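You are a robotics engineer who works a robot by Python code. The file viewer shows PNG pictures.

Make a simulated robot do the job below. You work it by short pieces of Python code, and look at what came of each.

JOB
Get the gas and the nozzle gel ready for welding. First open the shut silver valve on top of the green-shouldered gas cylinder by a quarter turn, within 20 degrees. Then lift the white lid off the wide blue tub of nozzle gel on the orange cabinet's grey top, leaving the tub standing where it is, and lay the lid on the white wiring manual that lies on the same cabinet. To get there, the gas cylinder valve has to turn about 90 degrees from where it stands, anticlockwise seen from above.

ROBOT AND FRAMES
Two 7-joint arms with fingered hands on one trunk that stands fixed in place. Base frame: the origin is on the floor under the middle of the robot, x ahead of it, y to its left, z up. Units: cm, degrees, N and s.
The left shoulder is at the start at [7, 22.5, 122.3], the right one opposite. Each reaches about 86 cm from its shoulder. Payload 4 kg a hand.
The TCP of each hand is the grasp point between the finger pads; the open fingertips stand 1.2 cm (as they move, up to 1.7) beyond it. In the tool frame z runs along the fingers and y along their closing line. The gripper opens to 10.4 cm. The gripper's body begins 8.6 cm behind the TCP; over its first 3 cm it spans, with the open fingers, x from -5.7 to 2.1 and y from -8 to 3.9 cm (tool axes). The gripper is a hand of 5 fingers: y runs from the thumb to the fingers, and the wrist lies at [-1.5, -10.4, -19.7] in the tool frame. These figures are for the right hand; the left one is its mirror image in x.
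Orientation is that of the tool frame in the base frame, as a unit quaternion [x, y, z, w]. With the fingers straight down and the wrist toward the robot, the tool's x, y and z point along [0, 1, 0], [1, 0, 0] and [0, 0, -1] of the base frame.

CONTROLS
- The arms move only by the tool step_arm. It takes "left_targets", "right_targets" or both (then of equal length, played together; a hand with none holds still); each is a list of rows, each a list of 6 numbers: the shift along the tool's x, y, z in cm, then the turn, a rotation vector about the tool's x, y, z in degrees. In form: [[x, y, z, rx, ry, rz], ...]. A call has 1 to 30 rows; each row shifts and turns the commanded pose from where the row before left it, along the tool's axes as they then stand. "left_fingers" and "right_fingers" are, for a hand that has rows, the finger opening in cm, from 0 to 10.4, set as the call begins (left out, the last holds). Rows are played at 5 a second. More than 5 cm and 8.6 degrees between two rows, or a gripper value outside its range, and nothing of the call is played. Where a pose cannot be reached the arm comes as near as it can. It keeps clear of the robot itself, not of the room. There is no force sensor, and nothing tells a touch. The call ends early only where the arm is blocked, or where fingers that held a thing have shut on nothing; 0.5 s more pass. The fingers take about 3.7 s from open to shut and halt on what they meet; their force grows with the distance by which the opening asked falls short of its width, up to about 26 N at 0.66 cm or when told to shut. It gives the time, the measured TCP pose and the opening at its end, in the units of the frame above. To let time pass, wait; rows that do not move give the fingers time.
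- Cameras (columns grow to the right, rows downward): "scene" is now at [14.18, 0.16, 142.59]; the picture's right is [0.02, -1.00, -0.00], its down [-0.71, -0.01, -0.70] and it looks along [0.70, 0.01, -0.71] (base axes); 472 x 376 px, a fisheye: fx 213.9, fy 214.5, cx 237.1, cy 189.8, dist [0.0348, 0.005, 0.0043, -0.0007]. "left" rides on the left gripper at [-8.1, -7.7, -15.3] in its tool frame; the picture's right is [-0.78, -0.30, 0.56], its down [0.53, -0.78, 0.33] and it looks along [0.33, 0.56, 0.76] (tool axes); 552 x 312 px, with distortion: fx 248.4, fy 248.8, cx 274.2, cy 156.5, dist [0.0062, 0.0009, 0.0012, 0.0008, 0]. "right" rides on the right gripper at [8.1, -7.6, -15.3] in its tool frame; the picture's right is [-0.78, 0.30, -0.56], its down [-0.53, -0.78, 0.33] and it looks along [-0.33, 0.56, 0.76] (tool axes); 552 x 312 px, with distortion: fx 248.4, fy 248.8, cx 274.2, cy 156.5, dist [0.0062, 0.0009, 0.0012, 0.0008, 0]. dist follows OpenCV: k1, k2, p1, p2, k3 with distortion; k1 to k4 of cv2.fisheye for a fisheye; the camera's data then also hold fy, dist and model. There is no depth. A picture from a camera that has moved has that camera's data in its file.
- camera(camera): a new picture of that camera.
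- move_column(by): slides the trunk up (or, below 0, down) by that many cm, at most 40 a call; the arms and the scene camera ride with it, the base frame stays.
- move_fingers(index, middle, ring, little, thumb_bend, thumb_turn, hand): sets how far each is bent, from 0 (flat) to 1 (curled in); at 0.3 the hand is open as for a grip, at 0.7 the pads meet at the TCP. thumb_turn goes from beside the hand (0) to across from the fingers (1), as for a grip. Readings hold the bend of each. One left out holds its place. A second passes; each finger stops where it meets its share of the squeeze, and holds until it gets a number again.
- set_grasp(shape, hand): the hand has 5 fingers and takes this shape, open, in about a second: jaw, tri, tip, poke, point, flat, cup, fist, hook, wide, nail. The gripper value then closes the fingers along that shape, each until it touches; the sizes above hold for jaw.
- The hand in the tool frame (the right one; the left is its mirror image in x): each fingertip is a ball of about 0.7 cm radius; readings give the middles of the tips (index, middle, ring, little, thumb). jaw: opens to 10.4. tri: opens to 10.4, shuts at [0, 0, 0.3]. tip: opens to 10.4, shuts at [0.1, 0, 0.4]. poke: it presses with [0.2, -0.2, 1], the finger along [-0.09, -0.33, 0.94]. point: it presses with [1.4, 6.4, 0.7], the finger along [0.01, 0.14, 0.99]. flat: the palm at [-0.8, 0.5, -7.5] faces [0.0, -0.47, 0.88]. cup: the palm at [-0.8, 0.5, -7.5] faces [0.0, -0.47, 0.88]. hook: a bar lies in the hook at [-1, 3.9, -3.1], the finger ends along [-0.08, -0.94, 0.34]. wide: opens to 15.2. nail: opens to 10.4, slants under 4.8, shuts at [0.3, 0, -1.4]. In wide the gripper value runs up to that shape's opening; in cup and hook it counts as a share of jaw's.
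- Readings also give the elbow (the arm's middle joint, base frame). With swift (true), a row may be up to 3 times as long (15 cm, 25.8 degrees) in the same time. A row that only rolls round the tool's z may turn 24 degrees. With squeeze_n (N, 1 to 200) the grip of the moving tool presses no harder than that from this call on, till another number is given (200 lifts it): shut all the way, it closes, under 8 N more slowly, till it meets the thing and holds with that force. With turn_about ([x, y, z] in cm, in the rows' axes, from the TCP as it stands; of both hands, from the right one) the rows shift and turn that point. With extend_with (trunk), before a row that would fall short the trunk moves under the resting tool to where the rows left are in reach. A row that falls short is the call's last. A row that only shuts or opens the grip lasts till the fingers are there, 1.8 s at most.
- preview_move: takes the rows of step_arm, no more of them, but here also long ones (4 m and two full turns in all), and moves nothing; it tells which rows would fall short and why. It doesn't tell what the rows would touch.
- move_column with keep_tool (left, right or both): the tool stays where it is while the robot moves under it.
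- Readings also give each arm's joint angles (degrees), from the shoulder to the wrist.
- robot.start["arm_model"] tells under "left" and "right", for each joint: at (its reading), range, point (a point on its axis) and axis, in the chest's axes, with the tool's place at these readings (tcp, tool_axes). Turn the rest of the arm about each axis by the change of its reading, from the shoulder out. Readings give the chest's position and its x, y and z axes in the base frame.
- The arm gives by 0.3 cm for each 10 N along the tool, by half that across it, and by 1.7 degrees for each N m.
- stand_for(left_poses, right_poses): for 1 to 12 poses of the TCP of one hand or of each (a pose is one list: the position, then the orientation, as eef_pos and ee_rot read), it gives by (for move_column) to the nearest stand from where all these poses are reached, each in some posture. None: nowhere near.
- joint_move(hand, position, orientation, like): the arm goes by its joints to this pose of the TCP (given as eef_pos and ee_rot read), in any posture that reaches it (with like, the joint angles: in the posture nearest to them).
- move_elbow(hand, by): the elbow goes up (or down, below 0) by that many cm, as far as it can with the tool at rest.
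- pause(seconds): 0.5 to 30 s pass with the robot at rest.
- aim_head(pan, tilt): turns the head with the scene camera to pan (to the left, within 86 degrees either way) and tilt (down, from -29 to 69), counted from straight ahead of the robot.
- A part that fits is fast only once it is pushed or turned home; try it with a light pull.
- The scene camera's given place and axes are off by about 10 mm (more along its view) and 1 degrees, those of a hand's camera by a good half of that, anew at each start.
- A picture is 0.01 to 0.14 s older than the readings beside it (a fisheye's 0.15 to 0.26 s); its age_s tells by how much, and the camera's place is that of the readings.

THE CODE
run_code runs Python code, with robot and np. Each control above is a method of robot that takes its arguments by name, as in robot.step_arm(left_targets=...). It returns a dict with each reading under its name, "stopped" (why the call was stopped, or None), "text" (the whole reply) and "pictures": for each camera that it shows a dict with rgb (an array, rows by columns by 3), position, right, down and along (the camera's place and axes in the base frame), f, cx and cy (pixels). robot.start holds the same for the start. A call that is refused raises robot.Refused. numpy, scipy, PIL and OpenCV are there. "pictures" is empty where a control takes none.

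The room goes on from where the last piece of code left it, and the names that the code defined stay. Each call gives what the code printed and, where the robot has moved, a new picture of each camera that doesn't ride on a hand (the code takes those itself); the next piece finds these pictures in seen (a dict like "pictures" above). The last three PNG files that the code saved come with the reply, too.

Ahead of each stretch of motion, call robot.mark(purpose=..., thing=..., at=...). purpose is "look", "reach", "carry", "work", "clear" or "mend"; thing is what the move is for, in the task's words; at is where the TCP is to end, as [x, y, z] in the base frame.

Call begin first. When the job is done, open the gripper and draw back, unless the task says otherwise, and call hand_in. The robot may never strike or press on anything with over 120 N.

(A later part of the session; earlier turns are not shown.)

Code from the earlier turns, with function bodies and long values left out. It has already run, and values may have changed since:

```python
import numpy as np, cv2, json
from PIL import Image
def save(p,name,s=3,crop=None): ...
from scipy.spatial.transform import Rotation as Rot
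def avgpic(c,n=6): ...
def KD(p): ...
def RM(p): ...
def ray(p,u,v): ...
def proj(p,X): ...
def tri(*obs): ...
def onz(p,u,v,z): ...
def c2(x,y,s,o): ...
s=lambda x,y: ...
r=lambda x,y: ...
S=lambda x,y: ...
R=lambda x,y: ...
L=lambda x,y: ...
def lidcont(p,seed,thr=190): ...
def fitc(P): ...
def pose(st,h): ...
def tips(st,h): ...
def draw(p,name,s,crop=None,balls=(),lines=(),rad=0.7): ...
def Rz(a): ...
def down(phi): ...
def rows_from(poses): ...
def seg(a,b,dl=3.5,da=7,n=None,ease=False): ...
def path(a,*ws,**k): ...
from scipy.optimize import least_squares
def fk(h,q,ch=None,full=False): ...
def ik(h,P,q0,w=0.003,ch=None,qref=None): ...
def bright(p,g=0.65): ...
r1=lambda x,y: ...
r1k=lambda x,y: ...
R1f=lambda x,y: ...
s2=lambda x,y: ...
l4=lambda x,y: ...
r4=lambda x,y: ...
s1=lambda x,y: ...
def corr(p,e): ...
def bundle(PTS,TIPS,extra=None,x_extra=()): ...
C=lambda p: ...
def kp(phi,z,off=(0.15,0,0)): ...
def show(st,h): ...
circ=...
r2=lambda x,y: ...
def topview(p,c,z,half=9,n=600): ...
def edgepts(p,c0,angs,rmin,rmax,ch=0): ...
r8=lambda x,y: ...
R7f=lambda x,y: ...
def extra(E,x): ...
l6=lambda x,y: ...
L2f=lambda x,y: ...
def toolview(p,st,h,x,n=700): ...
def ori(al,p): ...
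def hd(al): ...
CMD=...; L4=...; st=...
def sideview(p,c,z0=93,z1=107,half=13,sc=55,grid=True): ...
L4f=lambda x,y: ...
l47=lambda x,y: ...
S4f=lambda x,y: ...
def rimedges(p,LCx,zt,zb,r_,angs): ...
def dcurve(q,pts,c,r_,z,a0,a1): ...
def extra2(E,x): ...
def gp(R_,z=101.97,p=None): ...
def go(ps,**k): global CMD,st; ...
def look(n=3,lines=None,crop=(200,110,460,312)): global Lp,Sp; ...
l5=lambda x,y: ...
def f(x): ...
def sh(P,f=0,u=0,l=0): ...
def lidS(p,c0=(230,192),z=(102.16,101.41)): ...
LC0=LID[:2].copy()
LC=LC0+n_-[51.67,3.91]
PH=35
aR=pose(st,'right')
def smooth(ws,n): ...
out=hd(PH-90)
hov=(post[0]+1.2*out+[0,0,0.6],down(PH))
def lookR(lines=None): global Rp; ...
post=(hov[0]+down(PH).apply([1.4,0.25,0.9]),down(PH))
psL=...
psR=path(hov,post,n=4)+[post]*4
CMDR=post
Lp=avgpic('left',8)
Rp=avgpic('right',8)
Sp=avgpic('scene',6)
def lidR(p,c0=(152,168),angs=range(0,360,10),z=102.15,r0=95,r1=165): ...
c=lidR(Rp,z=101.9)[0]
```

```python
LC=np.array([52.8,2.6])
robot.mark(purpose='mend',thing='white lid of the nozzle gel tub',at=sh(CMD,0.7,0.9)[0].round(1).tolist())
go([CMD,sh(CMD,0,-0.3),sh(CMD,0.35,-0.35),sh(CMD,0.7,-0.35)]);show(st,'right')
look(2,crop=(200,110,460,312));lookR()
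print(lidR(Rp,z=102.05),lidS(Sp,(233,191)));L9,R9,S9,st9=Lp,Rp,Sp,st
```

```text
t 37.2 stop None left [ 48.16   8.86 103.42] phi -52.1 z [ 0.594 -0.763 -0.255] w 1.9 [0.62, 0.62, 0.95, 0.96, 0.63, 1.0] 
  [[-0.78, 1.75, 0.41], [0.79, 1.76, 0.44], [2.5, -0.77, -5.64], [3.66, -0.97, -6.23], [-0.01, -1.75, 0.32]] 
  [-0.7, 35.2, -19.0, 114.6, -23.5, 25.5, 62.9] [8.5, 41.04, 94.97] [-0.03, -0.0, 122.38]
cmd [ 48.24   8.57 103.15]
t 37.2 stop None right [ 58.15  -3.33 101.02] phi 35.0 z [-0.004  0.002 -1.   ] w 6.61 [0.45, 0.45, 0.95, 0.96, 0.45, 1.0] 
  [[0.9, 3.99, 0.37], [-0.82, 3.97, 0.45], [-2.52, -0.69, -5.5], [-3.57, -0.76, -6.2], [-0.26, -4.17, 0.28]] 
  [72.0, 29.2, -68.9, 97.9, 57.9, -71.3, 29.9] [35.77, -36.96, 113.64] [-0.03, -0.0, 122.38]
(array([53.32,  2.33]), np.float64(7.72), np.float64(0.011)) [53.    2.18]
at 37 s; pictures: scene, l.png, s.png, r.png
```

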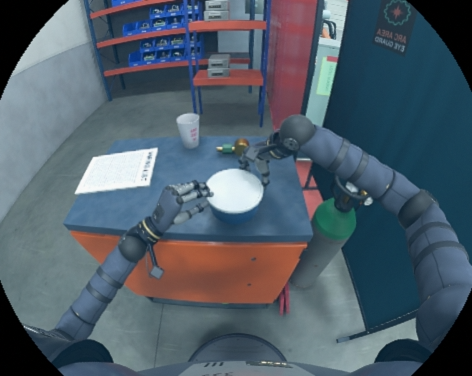

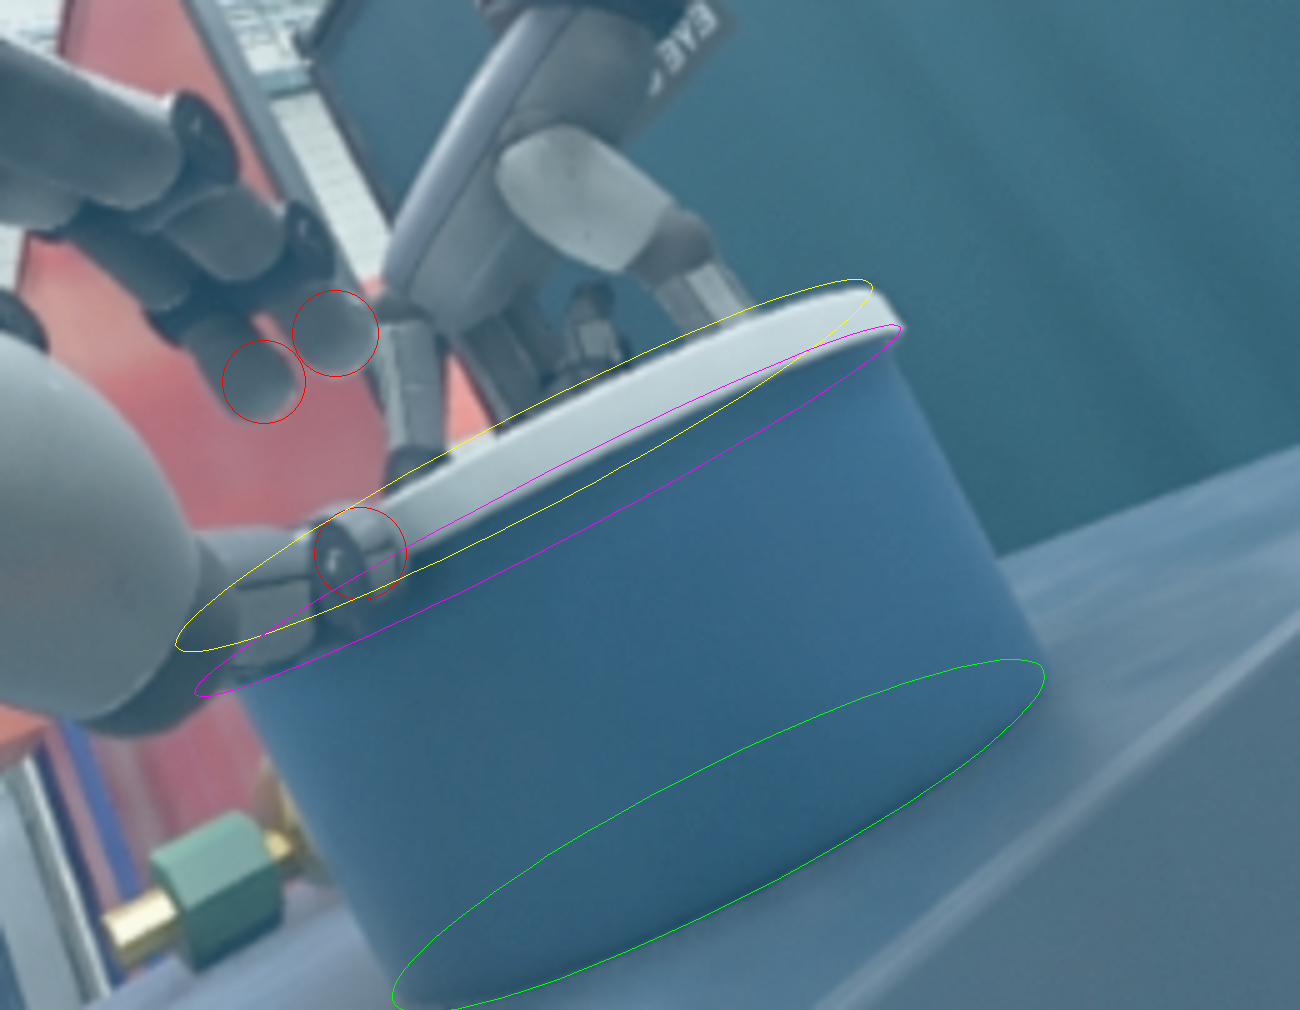

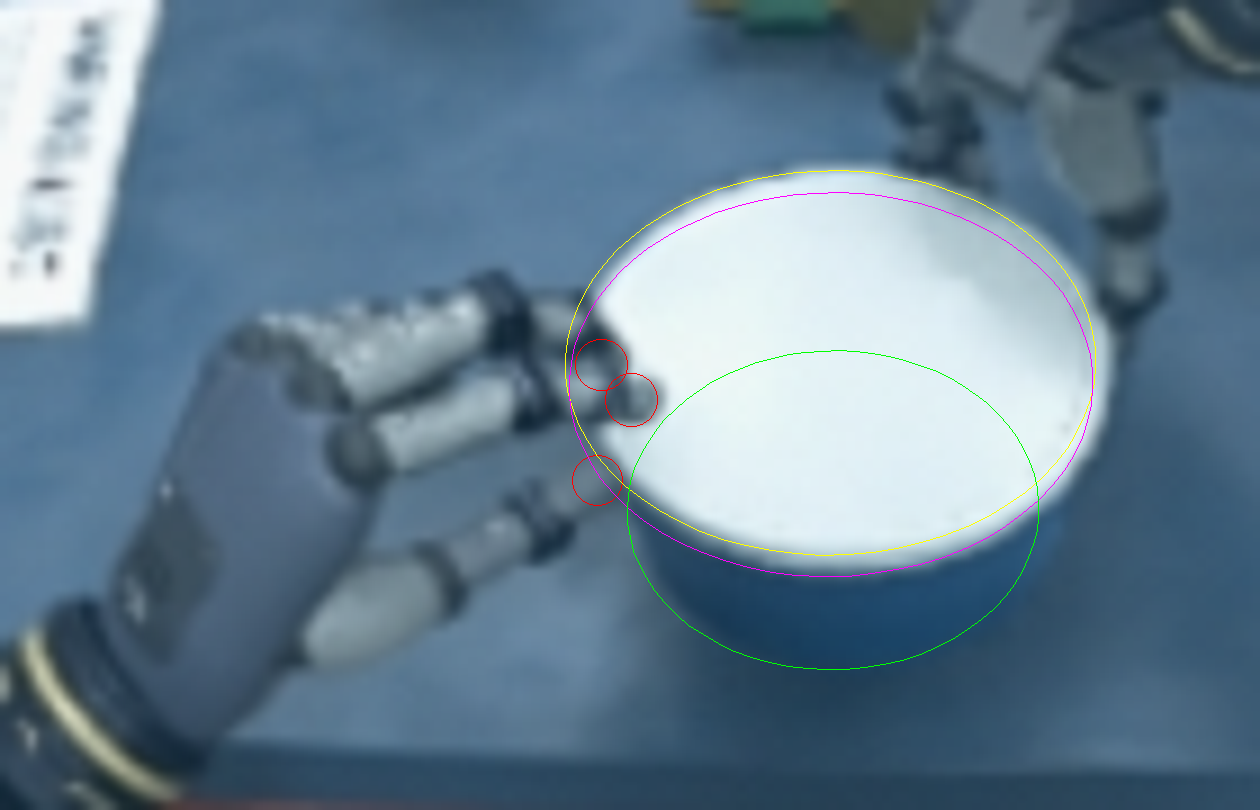

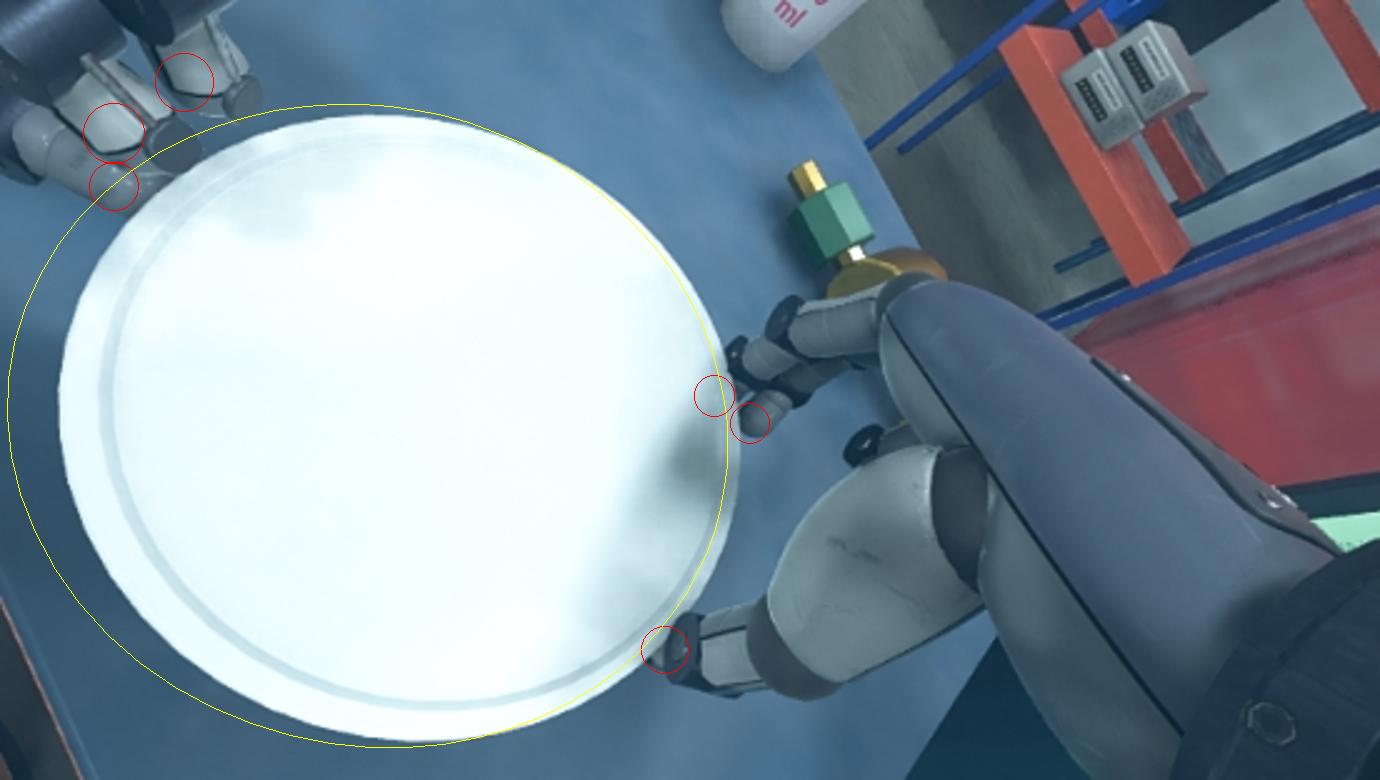

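```python
def go2(psL,psR,**k):
    global CMDR
    go(psL,right_targets=rows_from(psR),**k);CMDR=psR[-1];show(st,'right');print('cmdR',CMDR[0].round(2))
us=[0,0,0.25,0.6,0.95,1.3];fs=[-0.35,-0.7,-0.8,-0.8,-0.8,-0.8]
go2([CMD]+[sh(CMD,0,u) for u in us],[CMDR]+[sh(CMDR,f_,u) for f_,u in zip(fs,us)])
look(2,crop=(200,110,460,312));lookR()
print(lidR(Rp,z=103.2))
```

```text
t 38.9 stop None left [ 48.27   8.85 104.49] phi -52.2 z [ 0.592 -0.761 -0.265] w 2.12 [0.62, 0.62, 0.95, 0.96, 0.62, 1.0] 
  [[-0.78, 1.75, 0.41], [0.79, 1.76, 0.44], [2.5, -0.77, -5.64], [3.66, -0.97, -6.23], [0.1, -2.08, 0.4]] 
  [0.1, 37.0, -19.3, 116.6, -23.2, 23.1, 64.4] [9.09, 41.84, 95.73] [0.06, -0.02, 122.38]
cmd [ 48.24   8.57 104.45]
t 38.9 stop None right [ 57.77  -3.   102.11] phi 34.7 z [-0.005 -0.002 -1.   ] w 5.86 [0.44, 0.52, 0.97, 0.99, 0.47, 1.0] 
  [[0.87, 3.92, 0.39], [-0.93, 3.09, 0.32], [-2.55, -0.72, -5.92], [-3.59, -0.81, -6.49], [-0.51, -3.65, 0.28]] 
  [73.0, 28.7, -68.4, 98.6, 58.2, -73.0, 31.0] [35.75, -36.87, 114.44] [0.06, -0.02, 122.38]
cmdR [ 57.47  -2.57 102.2 ]
(array([53.2 ,  2.53]), np.float64(7.64), np.float64(0.019))
at 39 s; pictures: scene, l.png, s.png, r.png
```

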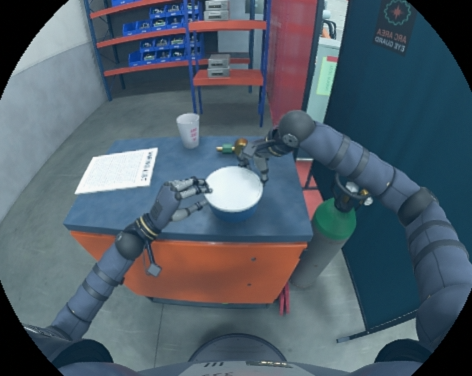

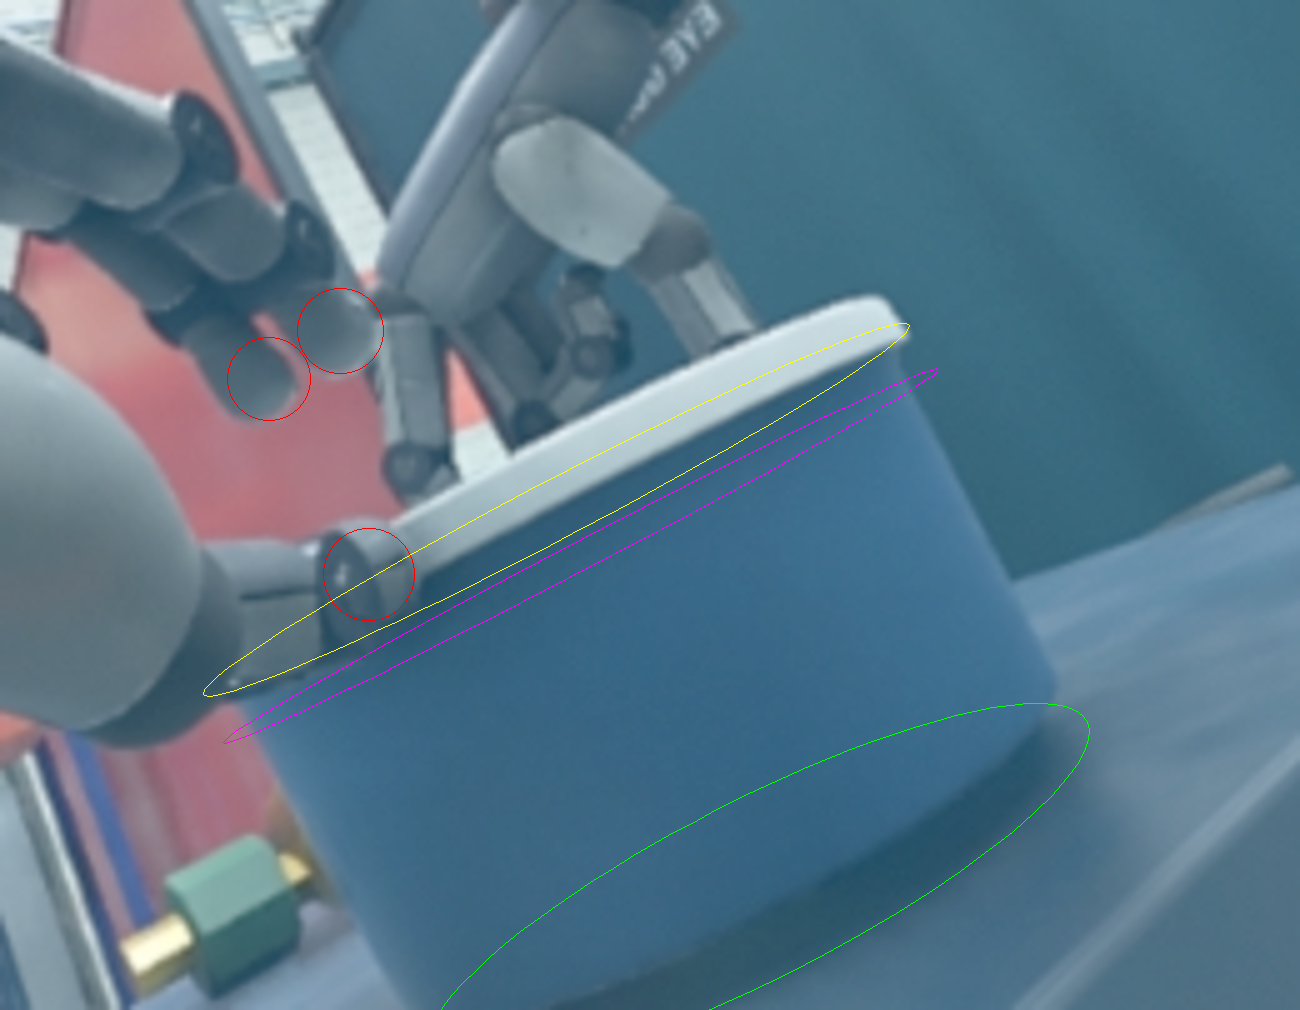

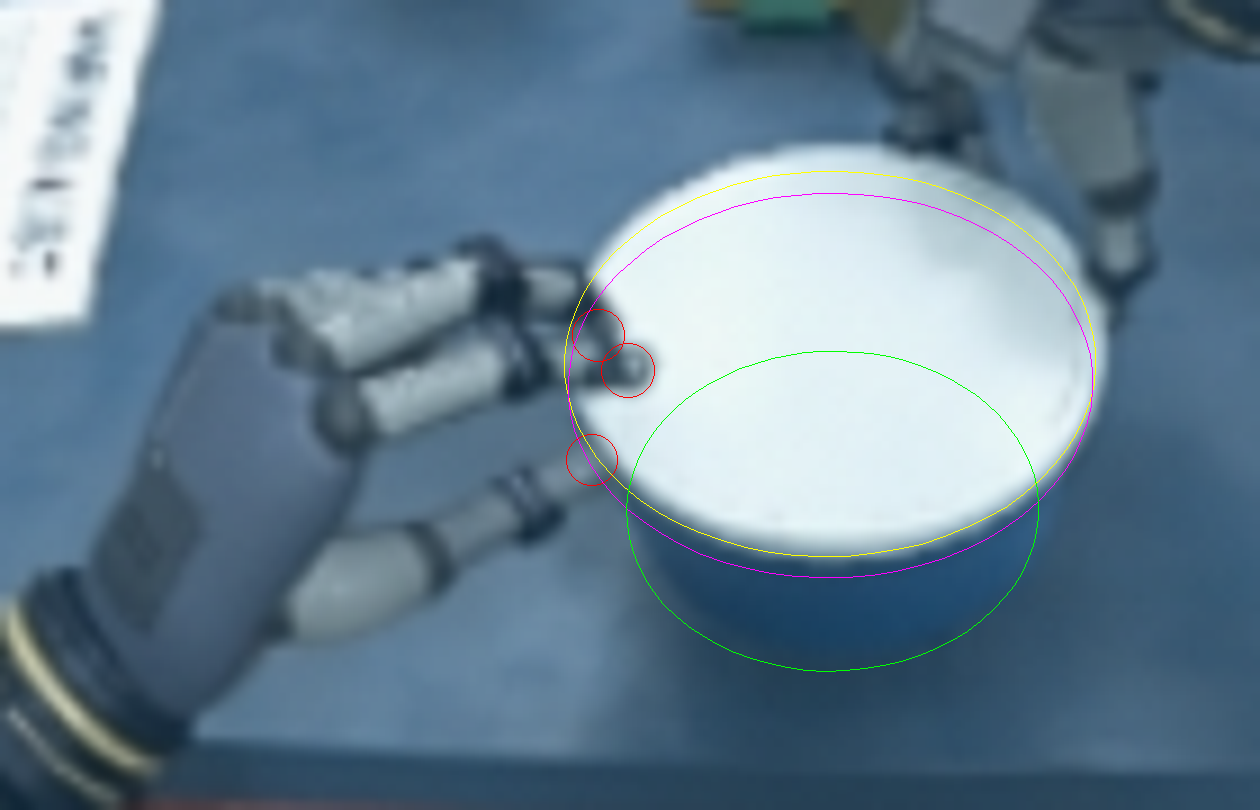

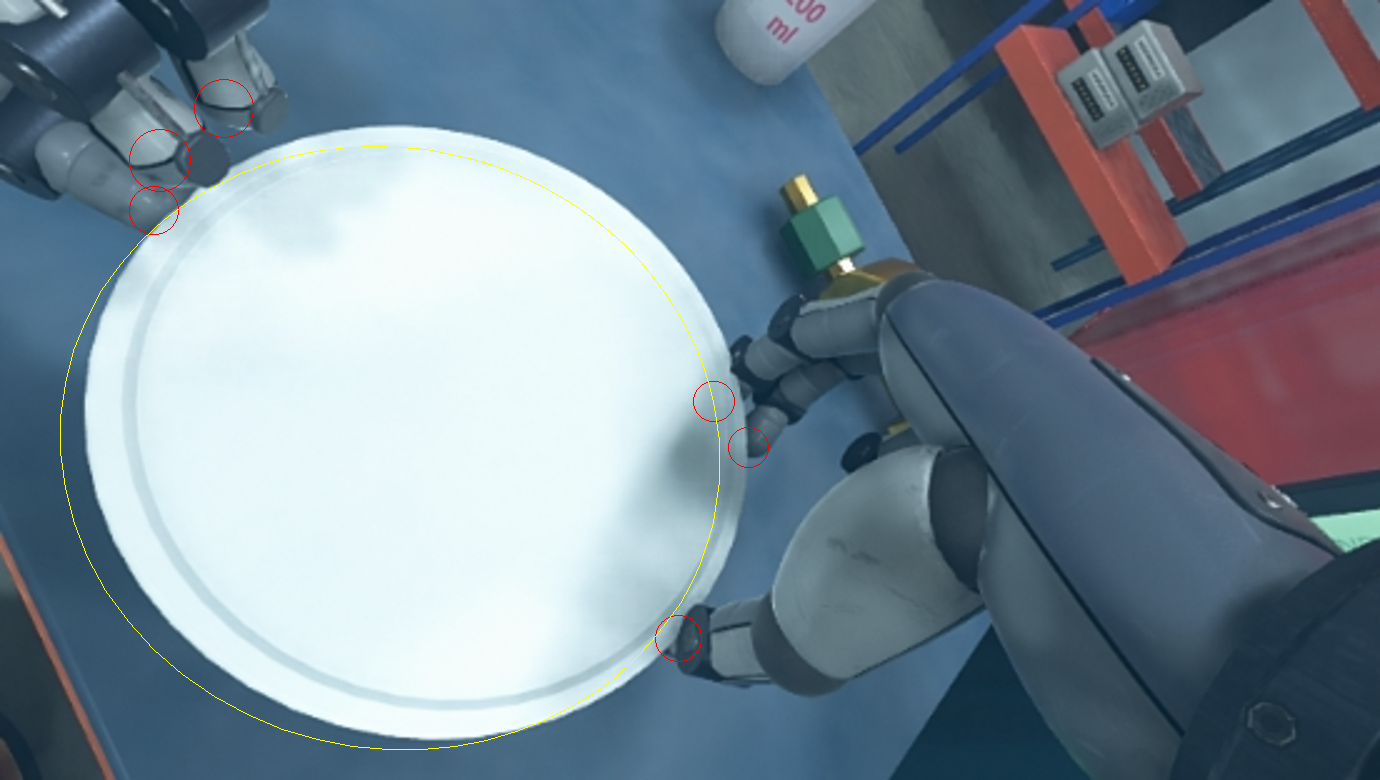

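```python
robot.mark(purpose='mend',thing='blue tub of nozzle gel',at=sh(CMD,-2.0,-1.3)[0].round(1).tolist())
fs=[-0.4,-1.0,-1.6,-2.0,-2.0,-2.0,-2.0];us=[0,0,-0.15,-0.4,-0.75,-1.05,-1.25]
go2([CMD]+[sh(CMD,f_,u) for f_,u in zip(fs,us)],[CMDR]+[sh(CMDR,f_,u) for f_,u in zip(fs,us)])
LC=LC0.copy()
look(2);lookR()
print(lidR(Rp,z=102.05),lidS(Sp,(227,194)))
```

```text
t 40.9 stop None left [ 46.88  10.41 103.2 ] phi -52.2 z [ 0.595 -0.759 -0.265] w 1.94 [0.62, 0.62, 0.95, 0.96, 0.63, 1.0] 
  [[-0.78, 1.75, 0.41], [0.79, 1.76, 0.44], [2.5, -0.77, -5.64], [3.66, -0.97, -6.23], [0.09, -1.81, 0.29]] 
  [-4.4, 37.5, -16.0, 116.5, -21.9, 26.8, 62.7] [7.01, 41.96, 96.05] [0.02, -0.01, 122.39]
cmd [ 47.01  10.15 103.2 ]
t 40.9 stop None right [ 56.42  -1.43 101.07] phi 34.7 z [-0.004 -0.003 -1.   ] w 6.28 [0.45, 0.48, 0.96, 0.97, 0.45, 1.0] 
  [[0.73, 4.01, 0.41], [-0.88, 3.67, 0.4], [-2.43, -0.58, -5.72], [-3.56, -0.9, -6.33], [-0.56, -4.08, 0.24]] 
  [71.8, 27.1, -69.4, 100.2, 55.5, -73.4, 34.2] [35.82, -36.0, 113.66] [0.02, -0.01, 122.39]
cmdR [ 56.24  -1.   100.95]
(array([51.95,  4.02]), np.float64(7.75), np.float64(0.012)) [51.71  3.91]
at 41 s; pictures: scene, l.png, s.png, r.png
```

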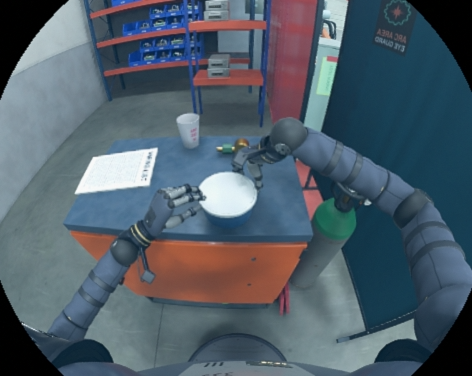

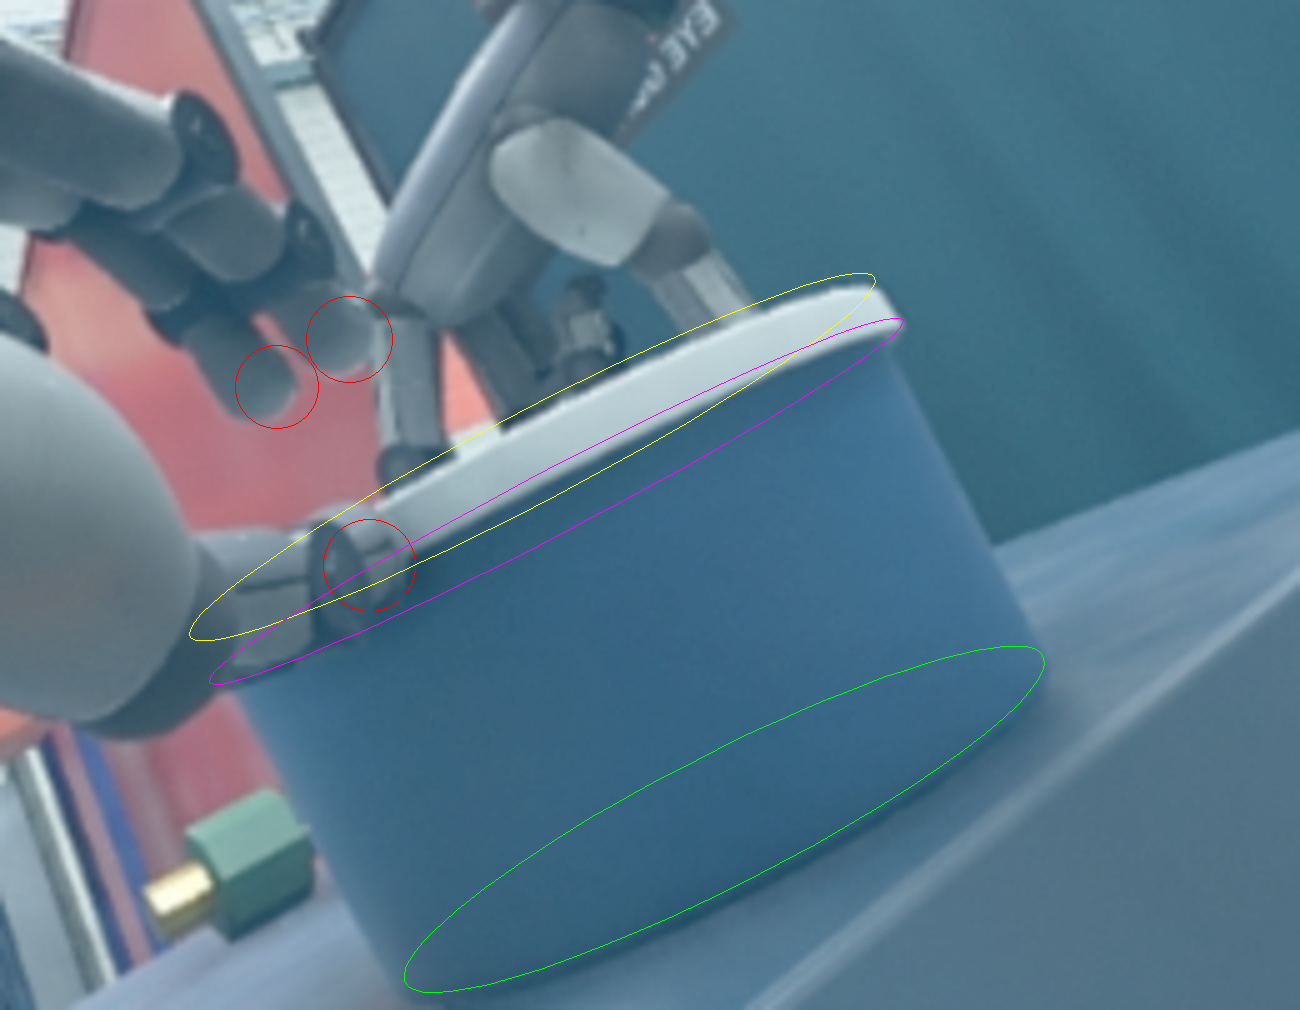

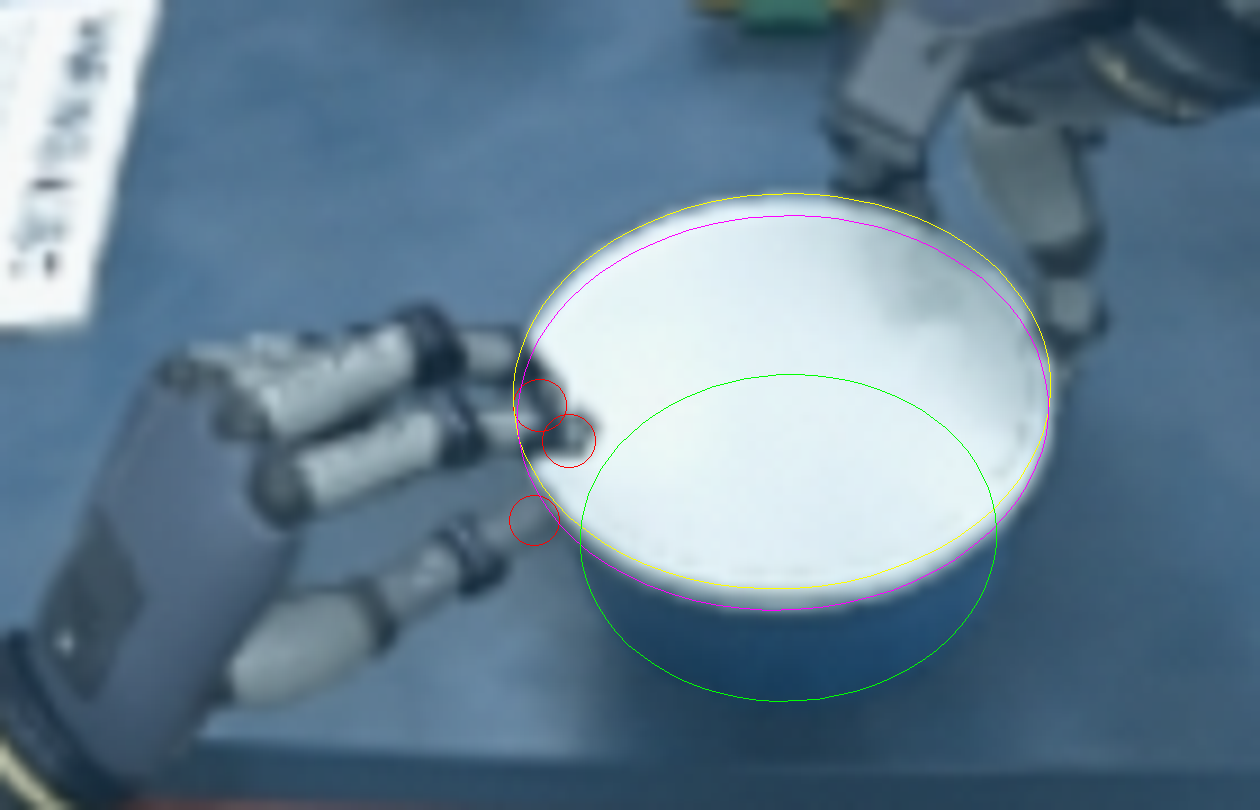

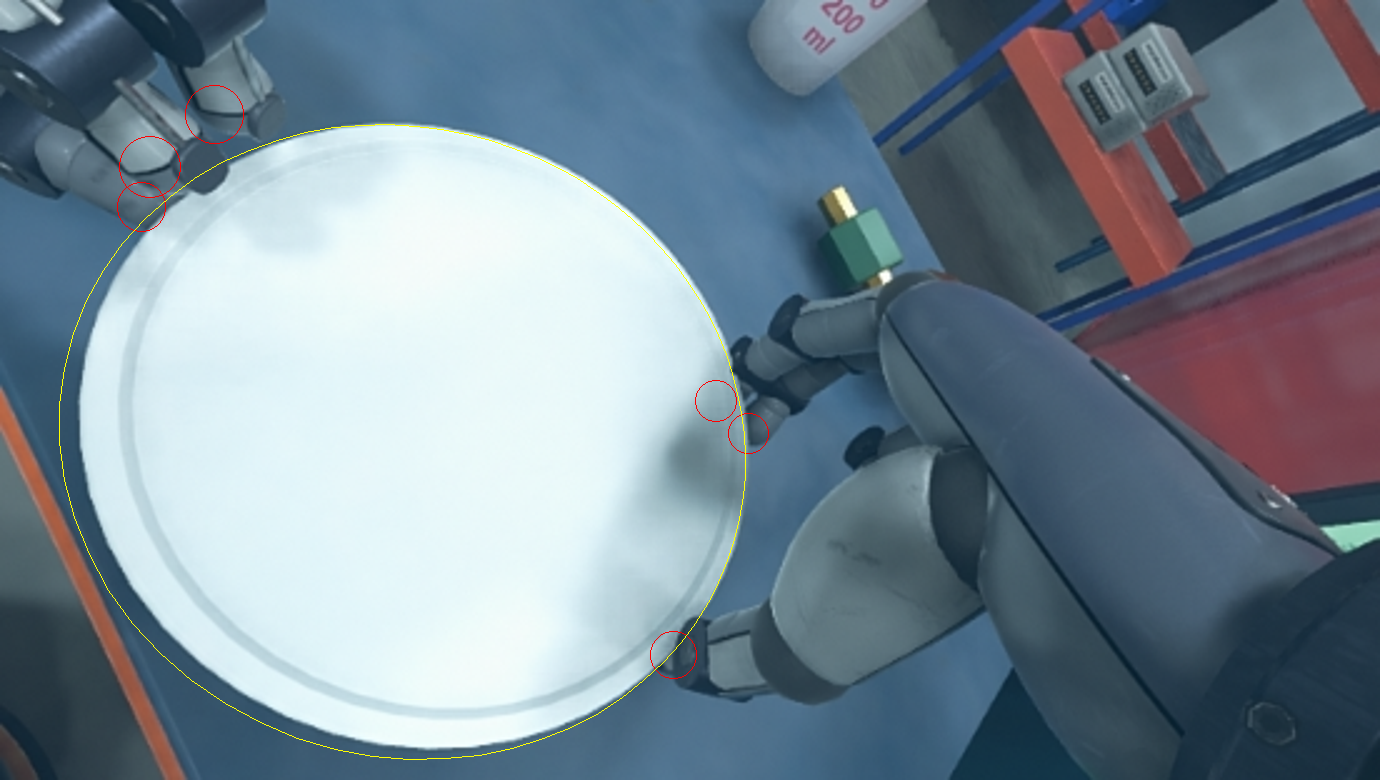

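```python
LCR=np.array([51.87,4.0]);LC=np.array([51.72,3.97])
TH=np.array([0,-0.8,0.3]);IX=np.array([0.88,3.97,0.38])
def wall(z): return 6.55+0.125*(z-95.3)
def forkR(yaw,p,roll): return ori(yaw,p)*Rot.from_euler('z',roll,degrees=True)
def fork(rt,zt,ri,zi,p=18,az=-52,c=None):
    c=LCR if c is None else c
    T=np.r_[c,zt]+rt*hd(az)
    def f(x):
        I=T+forkR(x[0],p,x[1]).apply(IX-TH);return [np.linalg.norm(I[:2]-c)-ri,I[2]-zi]
    x=least_squares(f,[az+188,80]).x;R_=forkR(x[0],p,x[1]);return (T-R_.apply(TH),R_)
print(forkR(128,0,90).as_matrix().round(2))
def info(P):
    n=P[1].inv().apply(-hd(-52));print('tcp',P[0].round(2),'n in tool',n.round(2),'up',P[1].inv().apply([0,0,1]).round(2))
    for nm,v in [('mid',[-.82,3.97,.45]),('ringk',[-3.4,.5,-3.2]),('litk',[-5.2,.5,-3.8]),('palm',[-5.8,-3,-9]),('palm2',[-5.8,1,-8]),('wrist',[-1.5,-10.4,-19.7]),('cam',[8.1,-7.6,-15.3])]:
        X=P[0]+P[1].apply(v);print('   ',nm,X.round(1),np.linalg.norm(X[:2]-LCR).round(2),end='')
    print()
F0=fork(wall(99.4)+0.8,99.4,8.2,100.3);F1=fork(wall(99.4)+0.6,98.2,8.0,101.8)
info(F0);info(F1)
pre=(F0[0]+1.6*hd(-52),F0[1])
psR=smooth([CMDR,sh(CMDR,1.6,0.1),(CMDR[0]+4.5*hd(-52)+[0,0,0.2],seg(CMDR,pre,n=4)[0][1]),(pre[0]+1.8*hd(-52)+[0,0,.3],seg(CMDR,pre,n=4)[2][1]),pre],22)
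print(np.linalg.norm(np.array(rows_from(psR))[:,3:],axis=1).round(1))
print(robot.preview_move(right_targets=rows_from(psR+[F0,F1]))['text'])
q=np.array(st['right_joint angles'])
for P in psR+[F0]: q,e=ik('right',P,q)
print(q.round(0),e,fk('right',q,full=True)[2][[3,5]].round(0))
q,e=ik('right',F1,q);print(q.round(0),e,fk('right',q,full=True)[2][[3,5]].round(0))
```

```text
[[-0.    0.79 -0.62]
 [ 0.    0.62  0.79]
 [ 1.    0.   -0.  ]]
tcp [57.46 -1.8  99.51] n in tool [0.3  0.16 0.94] up [ 0.95  0.02 -0.31]
    mid [60.   1.2 98.7] 8.63    ringk [60.8 -4.2 97.3] 12.14    litk [61.7 -4.9 95.7] 13.27    palm [ 63.  -11.   96.7] 18.71    palm2 [65.1 -7.4 96.5] 17.46    wrist [ 64.4 -22.5 104. ] 29.36    cam [ 61.  -15.7 111.8] 21.73
tcp [57.19 -1.93 98.8 ] n in tool [ 0.41 -0.02  0.91] up [ 0.71  0.63 -0.31]
    mid [ 60.1   0.3 100.6] 9.0    ringk [61.  -4.4 97.7] 12.43    litk [62.5 -4.9 96.6] 13.86    palm [ 62.5 -11.1  95.6] 18.51    palm2 [64.7 -8.4 97.8] 17.81    wrist [ 58.6 -24.2  97.3] 28.95    cam [ 52.1 -19.2 104.5] 23.21
[ 0.   0.   0.   0.   0.   0.   0.3  1.4  2.5  3.5  4.4  5.   8.7 14.4
 12.3  6.5  5.1  3.9  2.6  1.5  0.7  0.3]
every row is in reach
right fingertips at the last pose, as now bent (base frame): [[59.2, 0.1, 101.7], [60.0, 0.0, 100.3], [60.5, -7.4, 98.5], [61.4, -7.9, 97.7], [55.0, -3.8, 95.9]]
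[ 56.  16. -42.  47. 118. -82. -10.] 0.0005135798546849246 [[ 34. -30. 105.]
 [ 64. -23. 104.]]
[ 38.  15. -24.  60. 123. -72. -44.] 0.0011592937782993625 [[ 28. -30.  98.]
 [ 59. -24.  97.]]
at 41 s; pictures: scene
```

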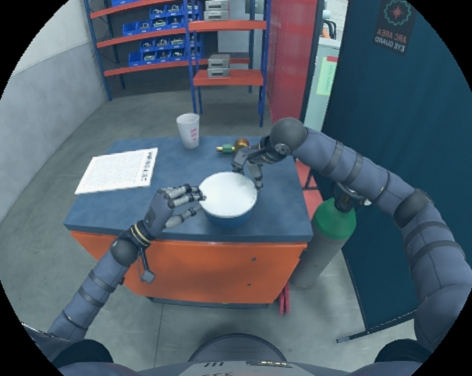

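```python
PF=22
F0=fork(wall(99.4)+0.8,99.4,8.2,100.3,p=PF);pre=(F0[0]+1.3*hd(-52)+[0,0,0.1],F0[1])
def ss(t): t=np.clip(t,0,1);return 0.35*t+0.65*(1-np.cos(np.pi*t))/2
def slerp(a,b,t): return a*Rot.from_rotvec((a.inv()*b).as_rotvec()*t)
n=17
pp=smooth([CMDR,sh(CMDR,2.0,0),(pre[0]+0.6*hd(-52)+[0,0,.5],pre[1]),pre],n)
psR=[CMDR]+[(CMDR[0]+(pre[0]-CMDR[0])*np.array([ss(i/7),ss(i/7),ss((i-4)/(n-4))]),slerp(CMDR[1],pre[1],ss((i-3)/(n-3)))) for i in range(1,n+1)]
print(np.linalg.norm(np.array(rows_from(psR))[:,3:],axis=1).max(),np.linalg.norm(CMD[0][:2]-LC))
psL=[CMD]+[CMD]*1+smooth([CMD,gp(8.5,103.15),gp(8.5,102.4),gp(8.1,102.2),gp(7.6,102.2)],n-1)[1:]
pv=robot.preview_move(left_targets=rows_from(psL),right_targets=rows_from(psR));print(pv['text'])
if 'short' not in pv['text']:
    robot.mark(purpose='mend',thing='blue tub of nozzle gel',at=F0[0].round(1).tolist())
    go2(psL[:6],psR[:6])
    go2(psL[5:],psR[5:],left_fingers=3.0,squeeze_n=200)
    st=robot.move_fingers(thumb_bend=0.7,index=0.45,middle=0.45,hand='right');show(st,'right')
    look(2);Rp=avgpic('right',4);Rp['cam']='R';draw(C(Rp),'r.png',2.5,balls=tips(st,'right')[[0,1,4]],lines=[circ(LCR,7.73,102.1),circ(LCR,7.73,101.25),circ(LCR,6.55,95.3)])
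    print(lidS(Sp,(227,194)))
```

```text
6.713975932923498 7.769559972643835
every row is in reach
left fingertips at the last pose, as now bent (base frame): [[46.9, 9.0, 103.9], [48.2, 9.9, 104.0], [45.6, 16.1, 103.1], [46.1, 17.2, 103.1], [47.0, 10.3, 100.5]]
right fingertips at the last pose, as now bent (base frame): [[60.6, 0.3, 100.3], [60.8, -0.3, 98.8], [62.4, -7.7, 99.6], [63.0, -8.5, 98.7], [55.5, -5.9, 99.1]]
t 42.4 stop None left [ 46.61  10.67 103.13] phi -52.3 z [ 0.595 -0.761 -0.258] w 2.15 [0.62, 0.62, 0.95, 0.96, 0.62, 1.0] 
  [[-0.78, 1.75, 0.41], [0.79, 1.76, 0.44], [2.5, -0.77, -5.64], [3.66, -0.97, -6.23], [0.0, -1.8, 0.27]] 
  [-5.5, 36.6, -14.5, 116.7, -23.7, 27.8, 64.2] [6.4, 41.58, 95.32] [0.01, -0.02, 122.32]
cmd [ 46.61  10.54 103.18]
t 42.4 stop None right [ 57.97  -2.56 100.97] phi 35.7 z [-0.067  0.075 -0.995] w 6.34 [0.45, 0.45, 0.95, 0.96, 0.46, 1.0] 
  [[0.79, 3.91, 0.41], [-0.92, 3.89, 0.36], [-2.29, -0.75, -5.59], [-3.6, -0.76, -6.24], [0.04, -4.07, 0.3]] 
  [70.6, 28.9, -66.5, 95.7, 62.6, -69.8, 28.0] [35.08, -36.62, 113.19] [0.01, -0.02, 122.32]
cmdR [ 57.81  -2.43 100.9 ]
t 45.1 stop None left [ 47.14  10.12 102.3 ] phi -52.2 z [ 0.594 -0.761 -0.261] w 3.02 [0.58, 0.59, 0.95, 0.96, 0.58, 1.0] 
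  [[-0.78, 2.16, 0.4], [0.85, 2.25, 0.42], [2.5, -0.77, -5.64], [3.66, -0.97, -6.23], [0.0, -2.32, 0.29]] 
  [-4.6, 35.2, -15.8, 114.9, -24.2, 28.5, 63.2] [6.65, 41.1, 95.01] [0.05, 0.01, 122.34]
cmd [ 47.04   9.96 102.2 ]
t 45.1 stop None right [58.38 -3.04 99.62] phi 46.3 z [-0.666  0.648 -0.369] w 6.37 [0.45, 0.45, 0.95, 0.96, 0.46, 1.0] 
  [[0.79, 3.91, 0.41], [-0.92, 3.89, 0.36], [-2.29, -0.75, -5.59], [-3.6, -0.76, -6.24], [0.04, -4.07, 0.3]] 
  [57.3, 17.8, -44.3, 48.0, 118.1, -80.9, -10.8] [34.6, -31.36, 106.02] [0.05, 0.01, 122.34]
cmdR [58.26 -2.83 99.63]
t 46.0 stop None right [58.37 -3.04 99.65] phi 46.4 z [-0.665  0.646 -0.374] w 3.38 [0.45, 0.45, 0.95, 0.96, 0.71, 1.0] 
  [[0.61, 4.0, 0.41], [-1.12, 3.99, 0.42], [-2.29, -0.75, -5.59], [-3.6, -0.76, -6.24], [0.26, -0.98, 0.44]] 
  [57.3, 17.8, -44.3, 48.0, 118.0, -80.9, -10.7] [34.54, -31.1, 106.52] [0.02, -0.0, 122.33]
[51.86  3.8 ]
at 46 s; pictures: scene, l.png, s.png, r.png
```

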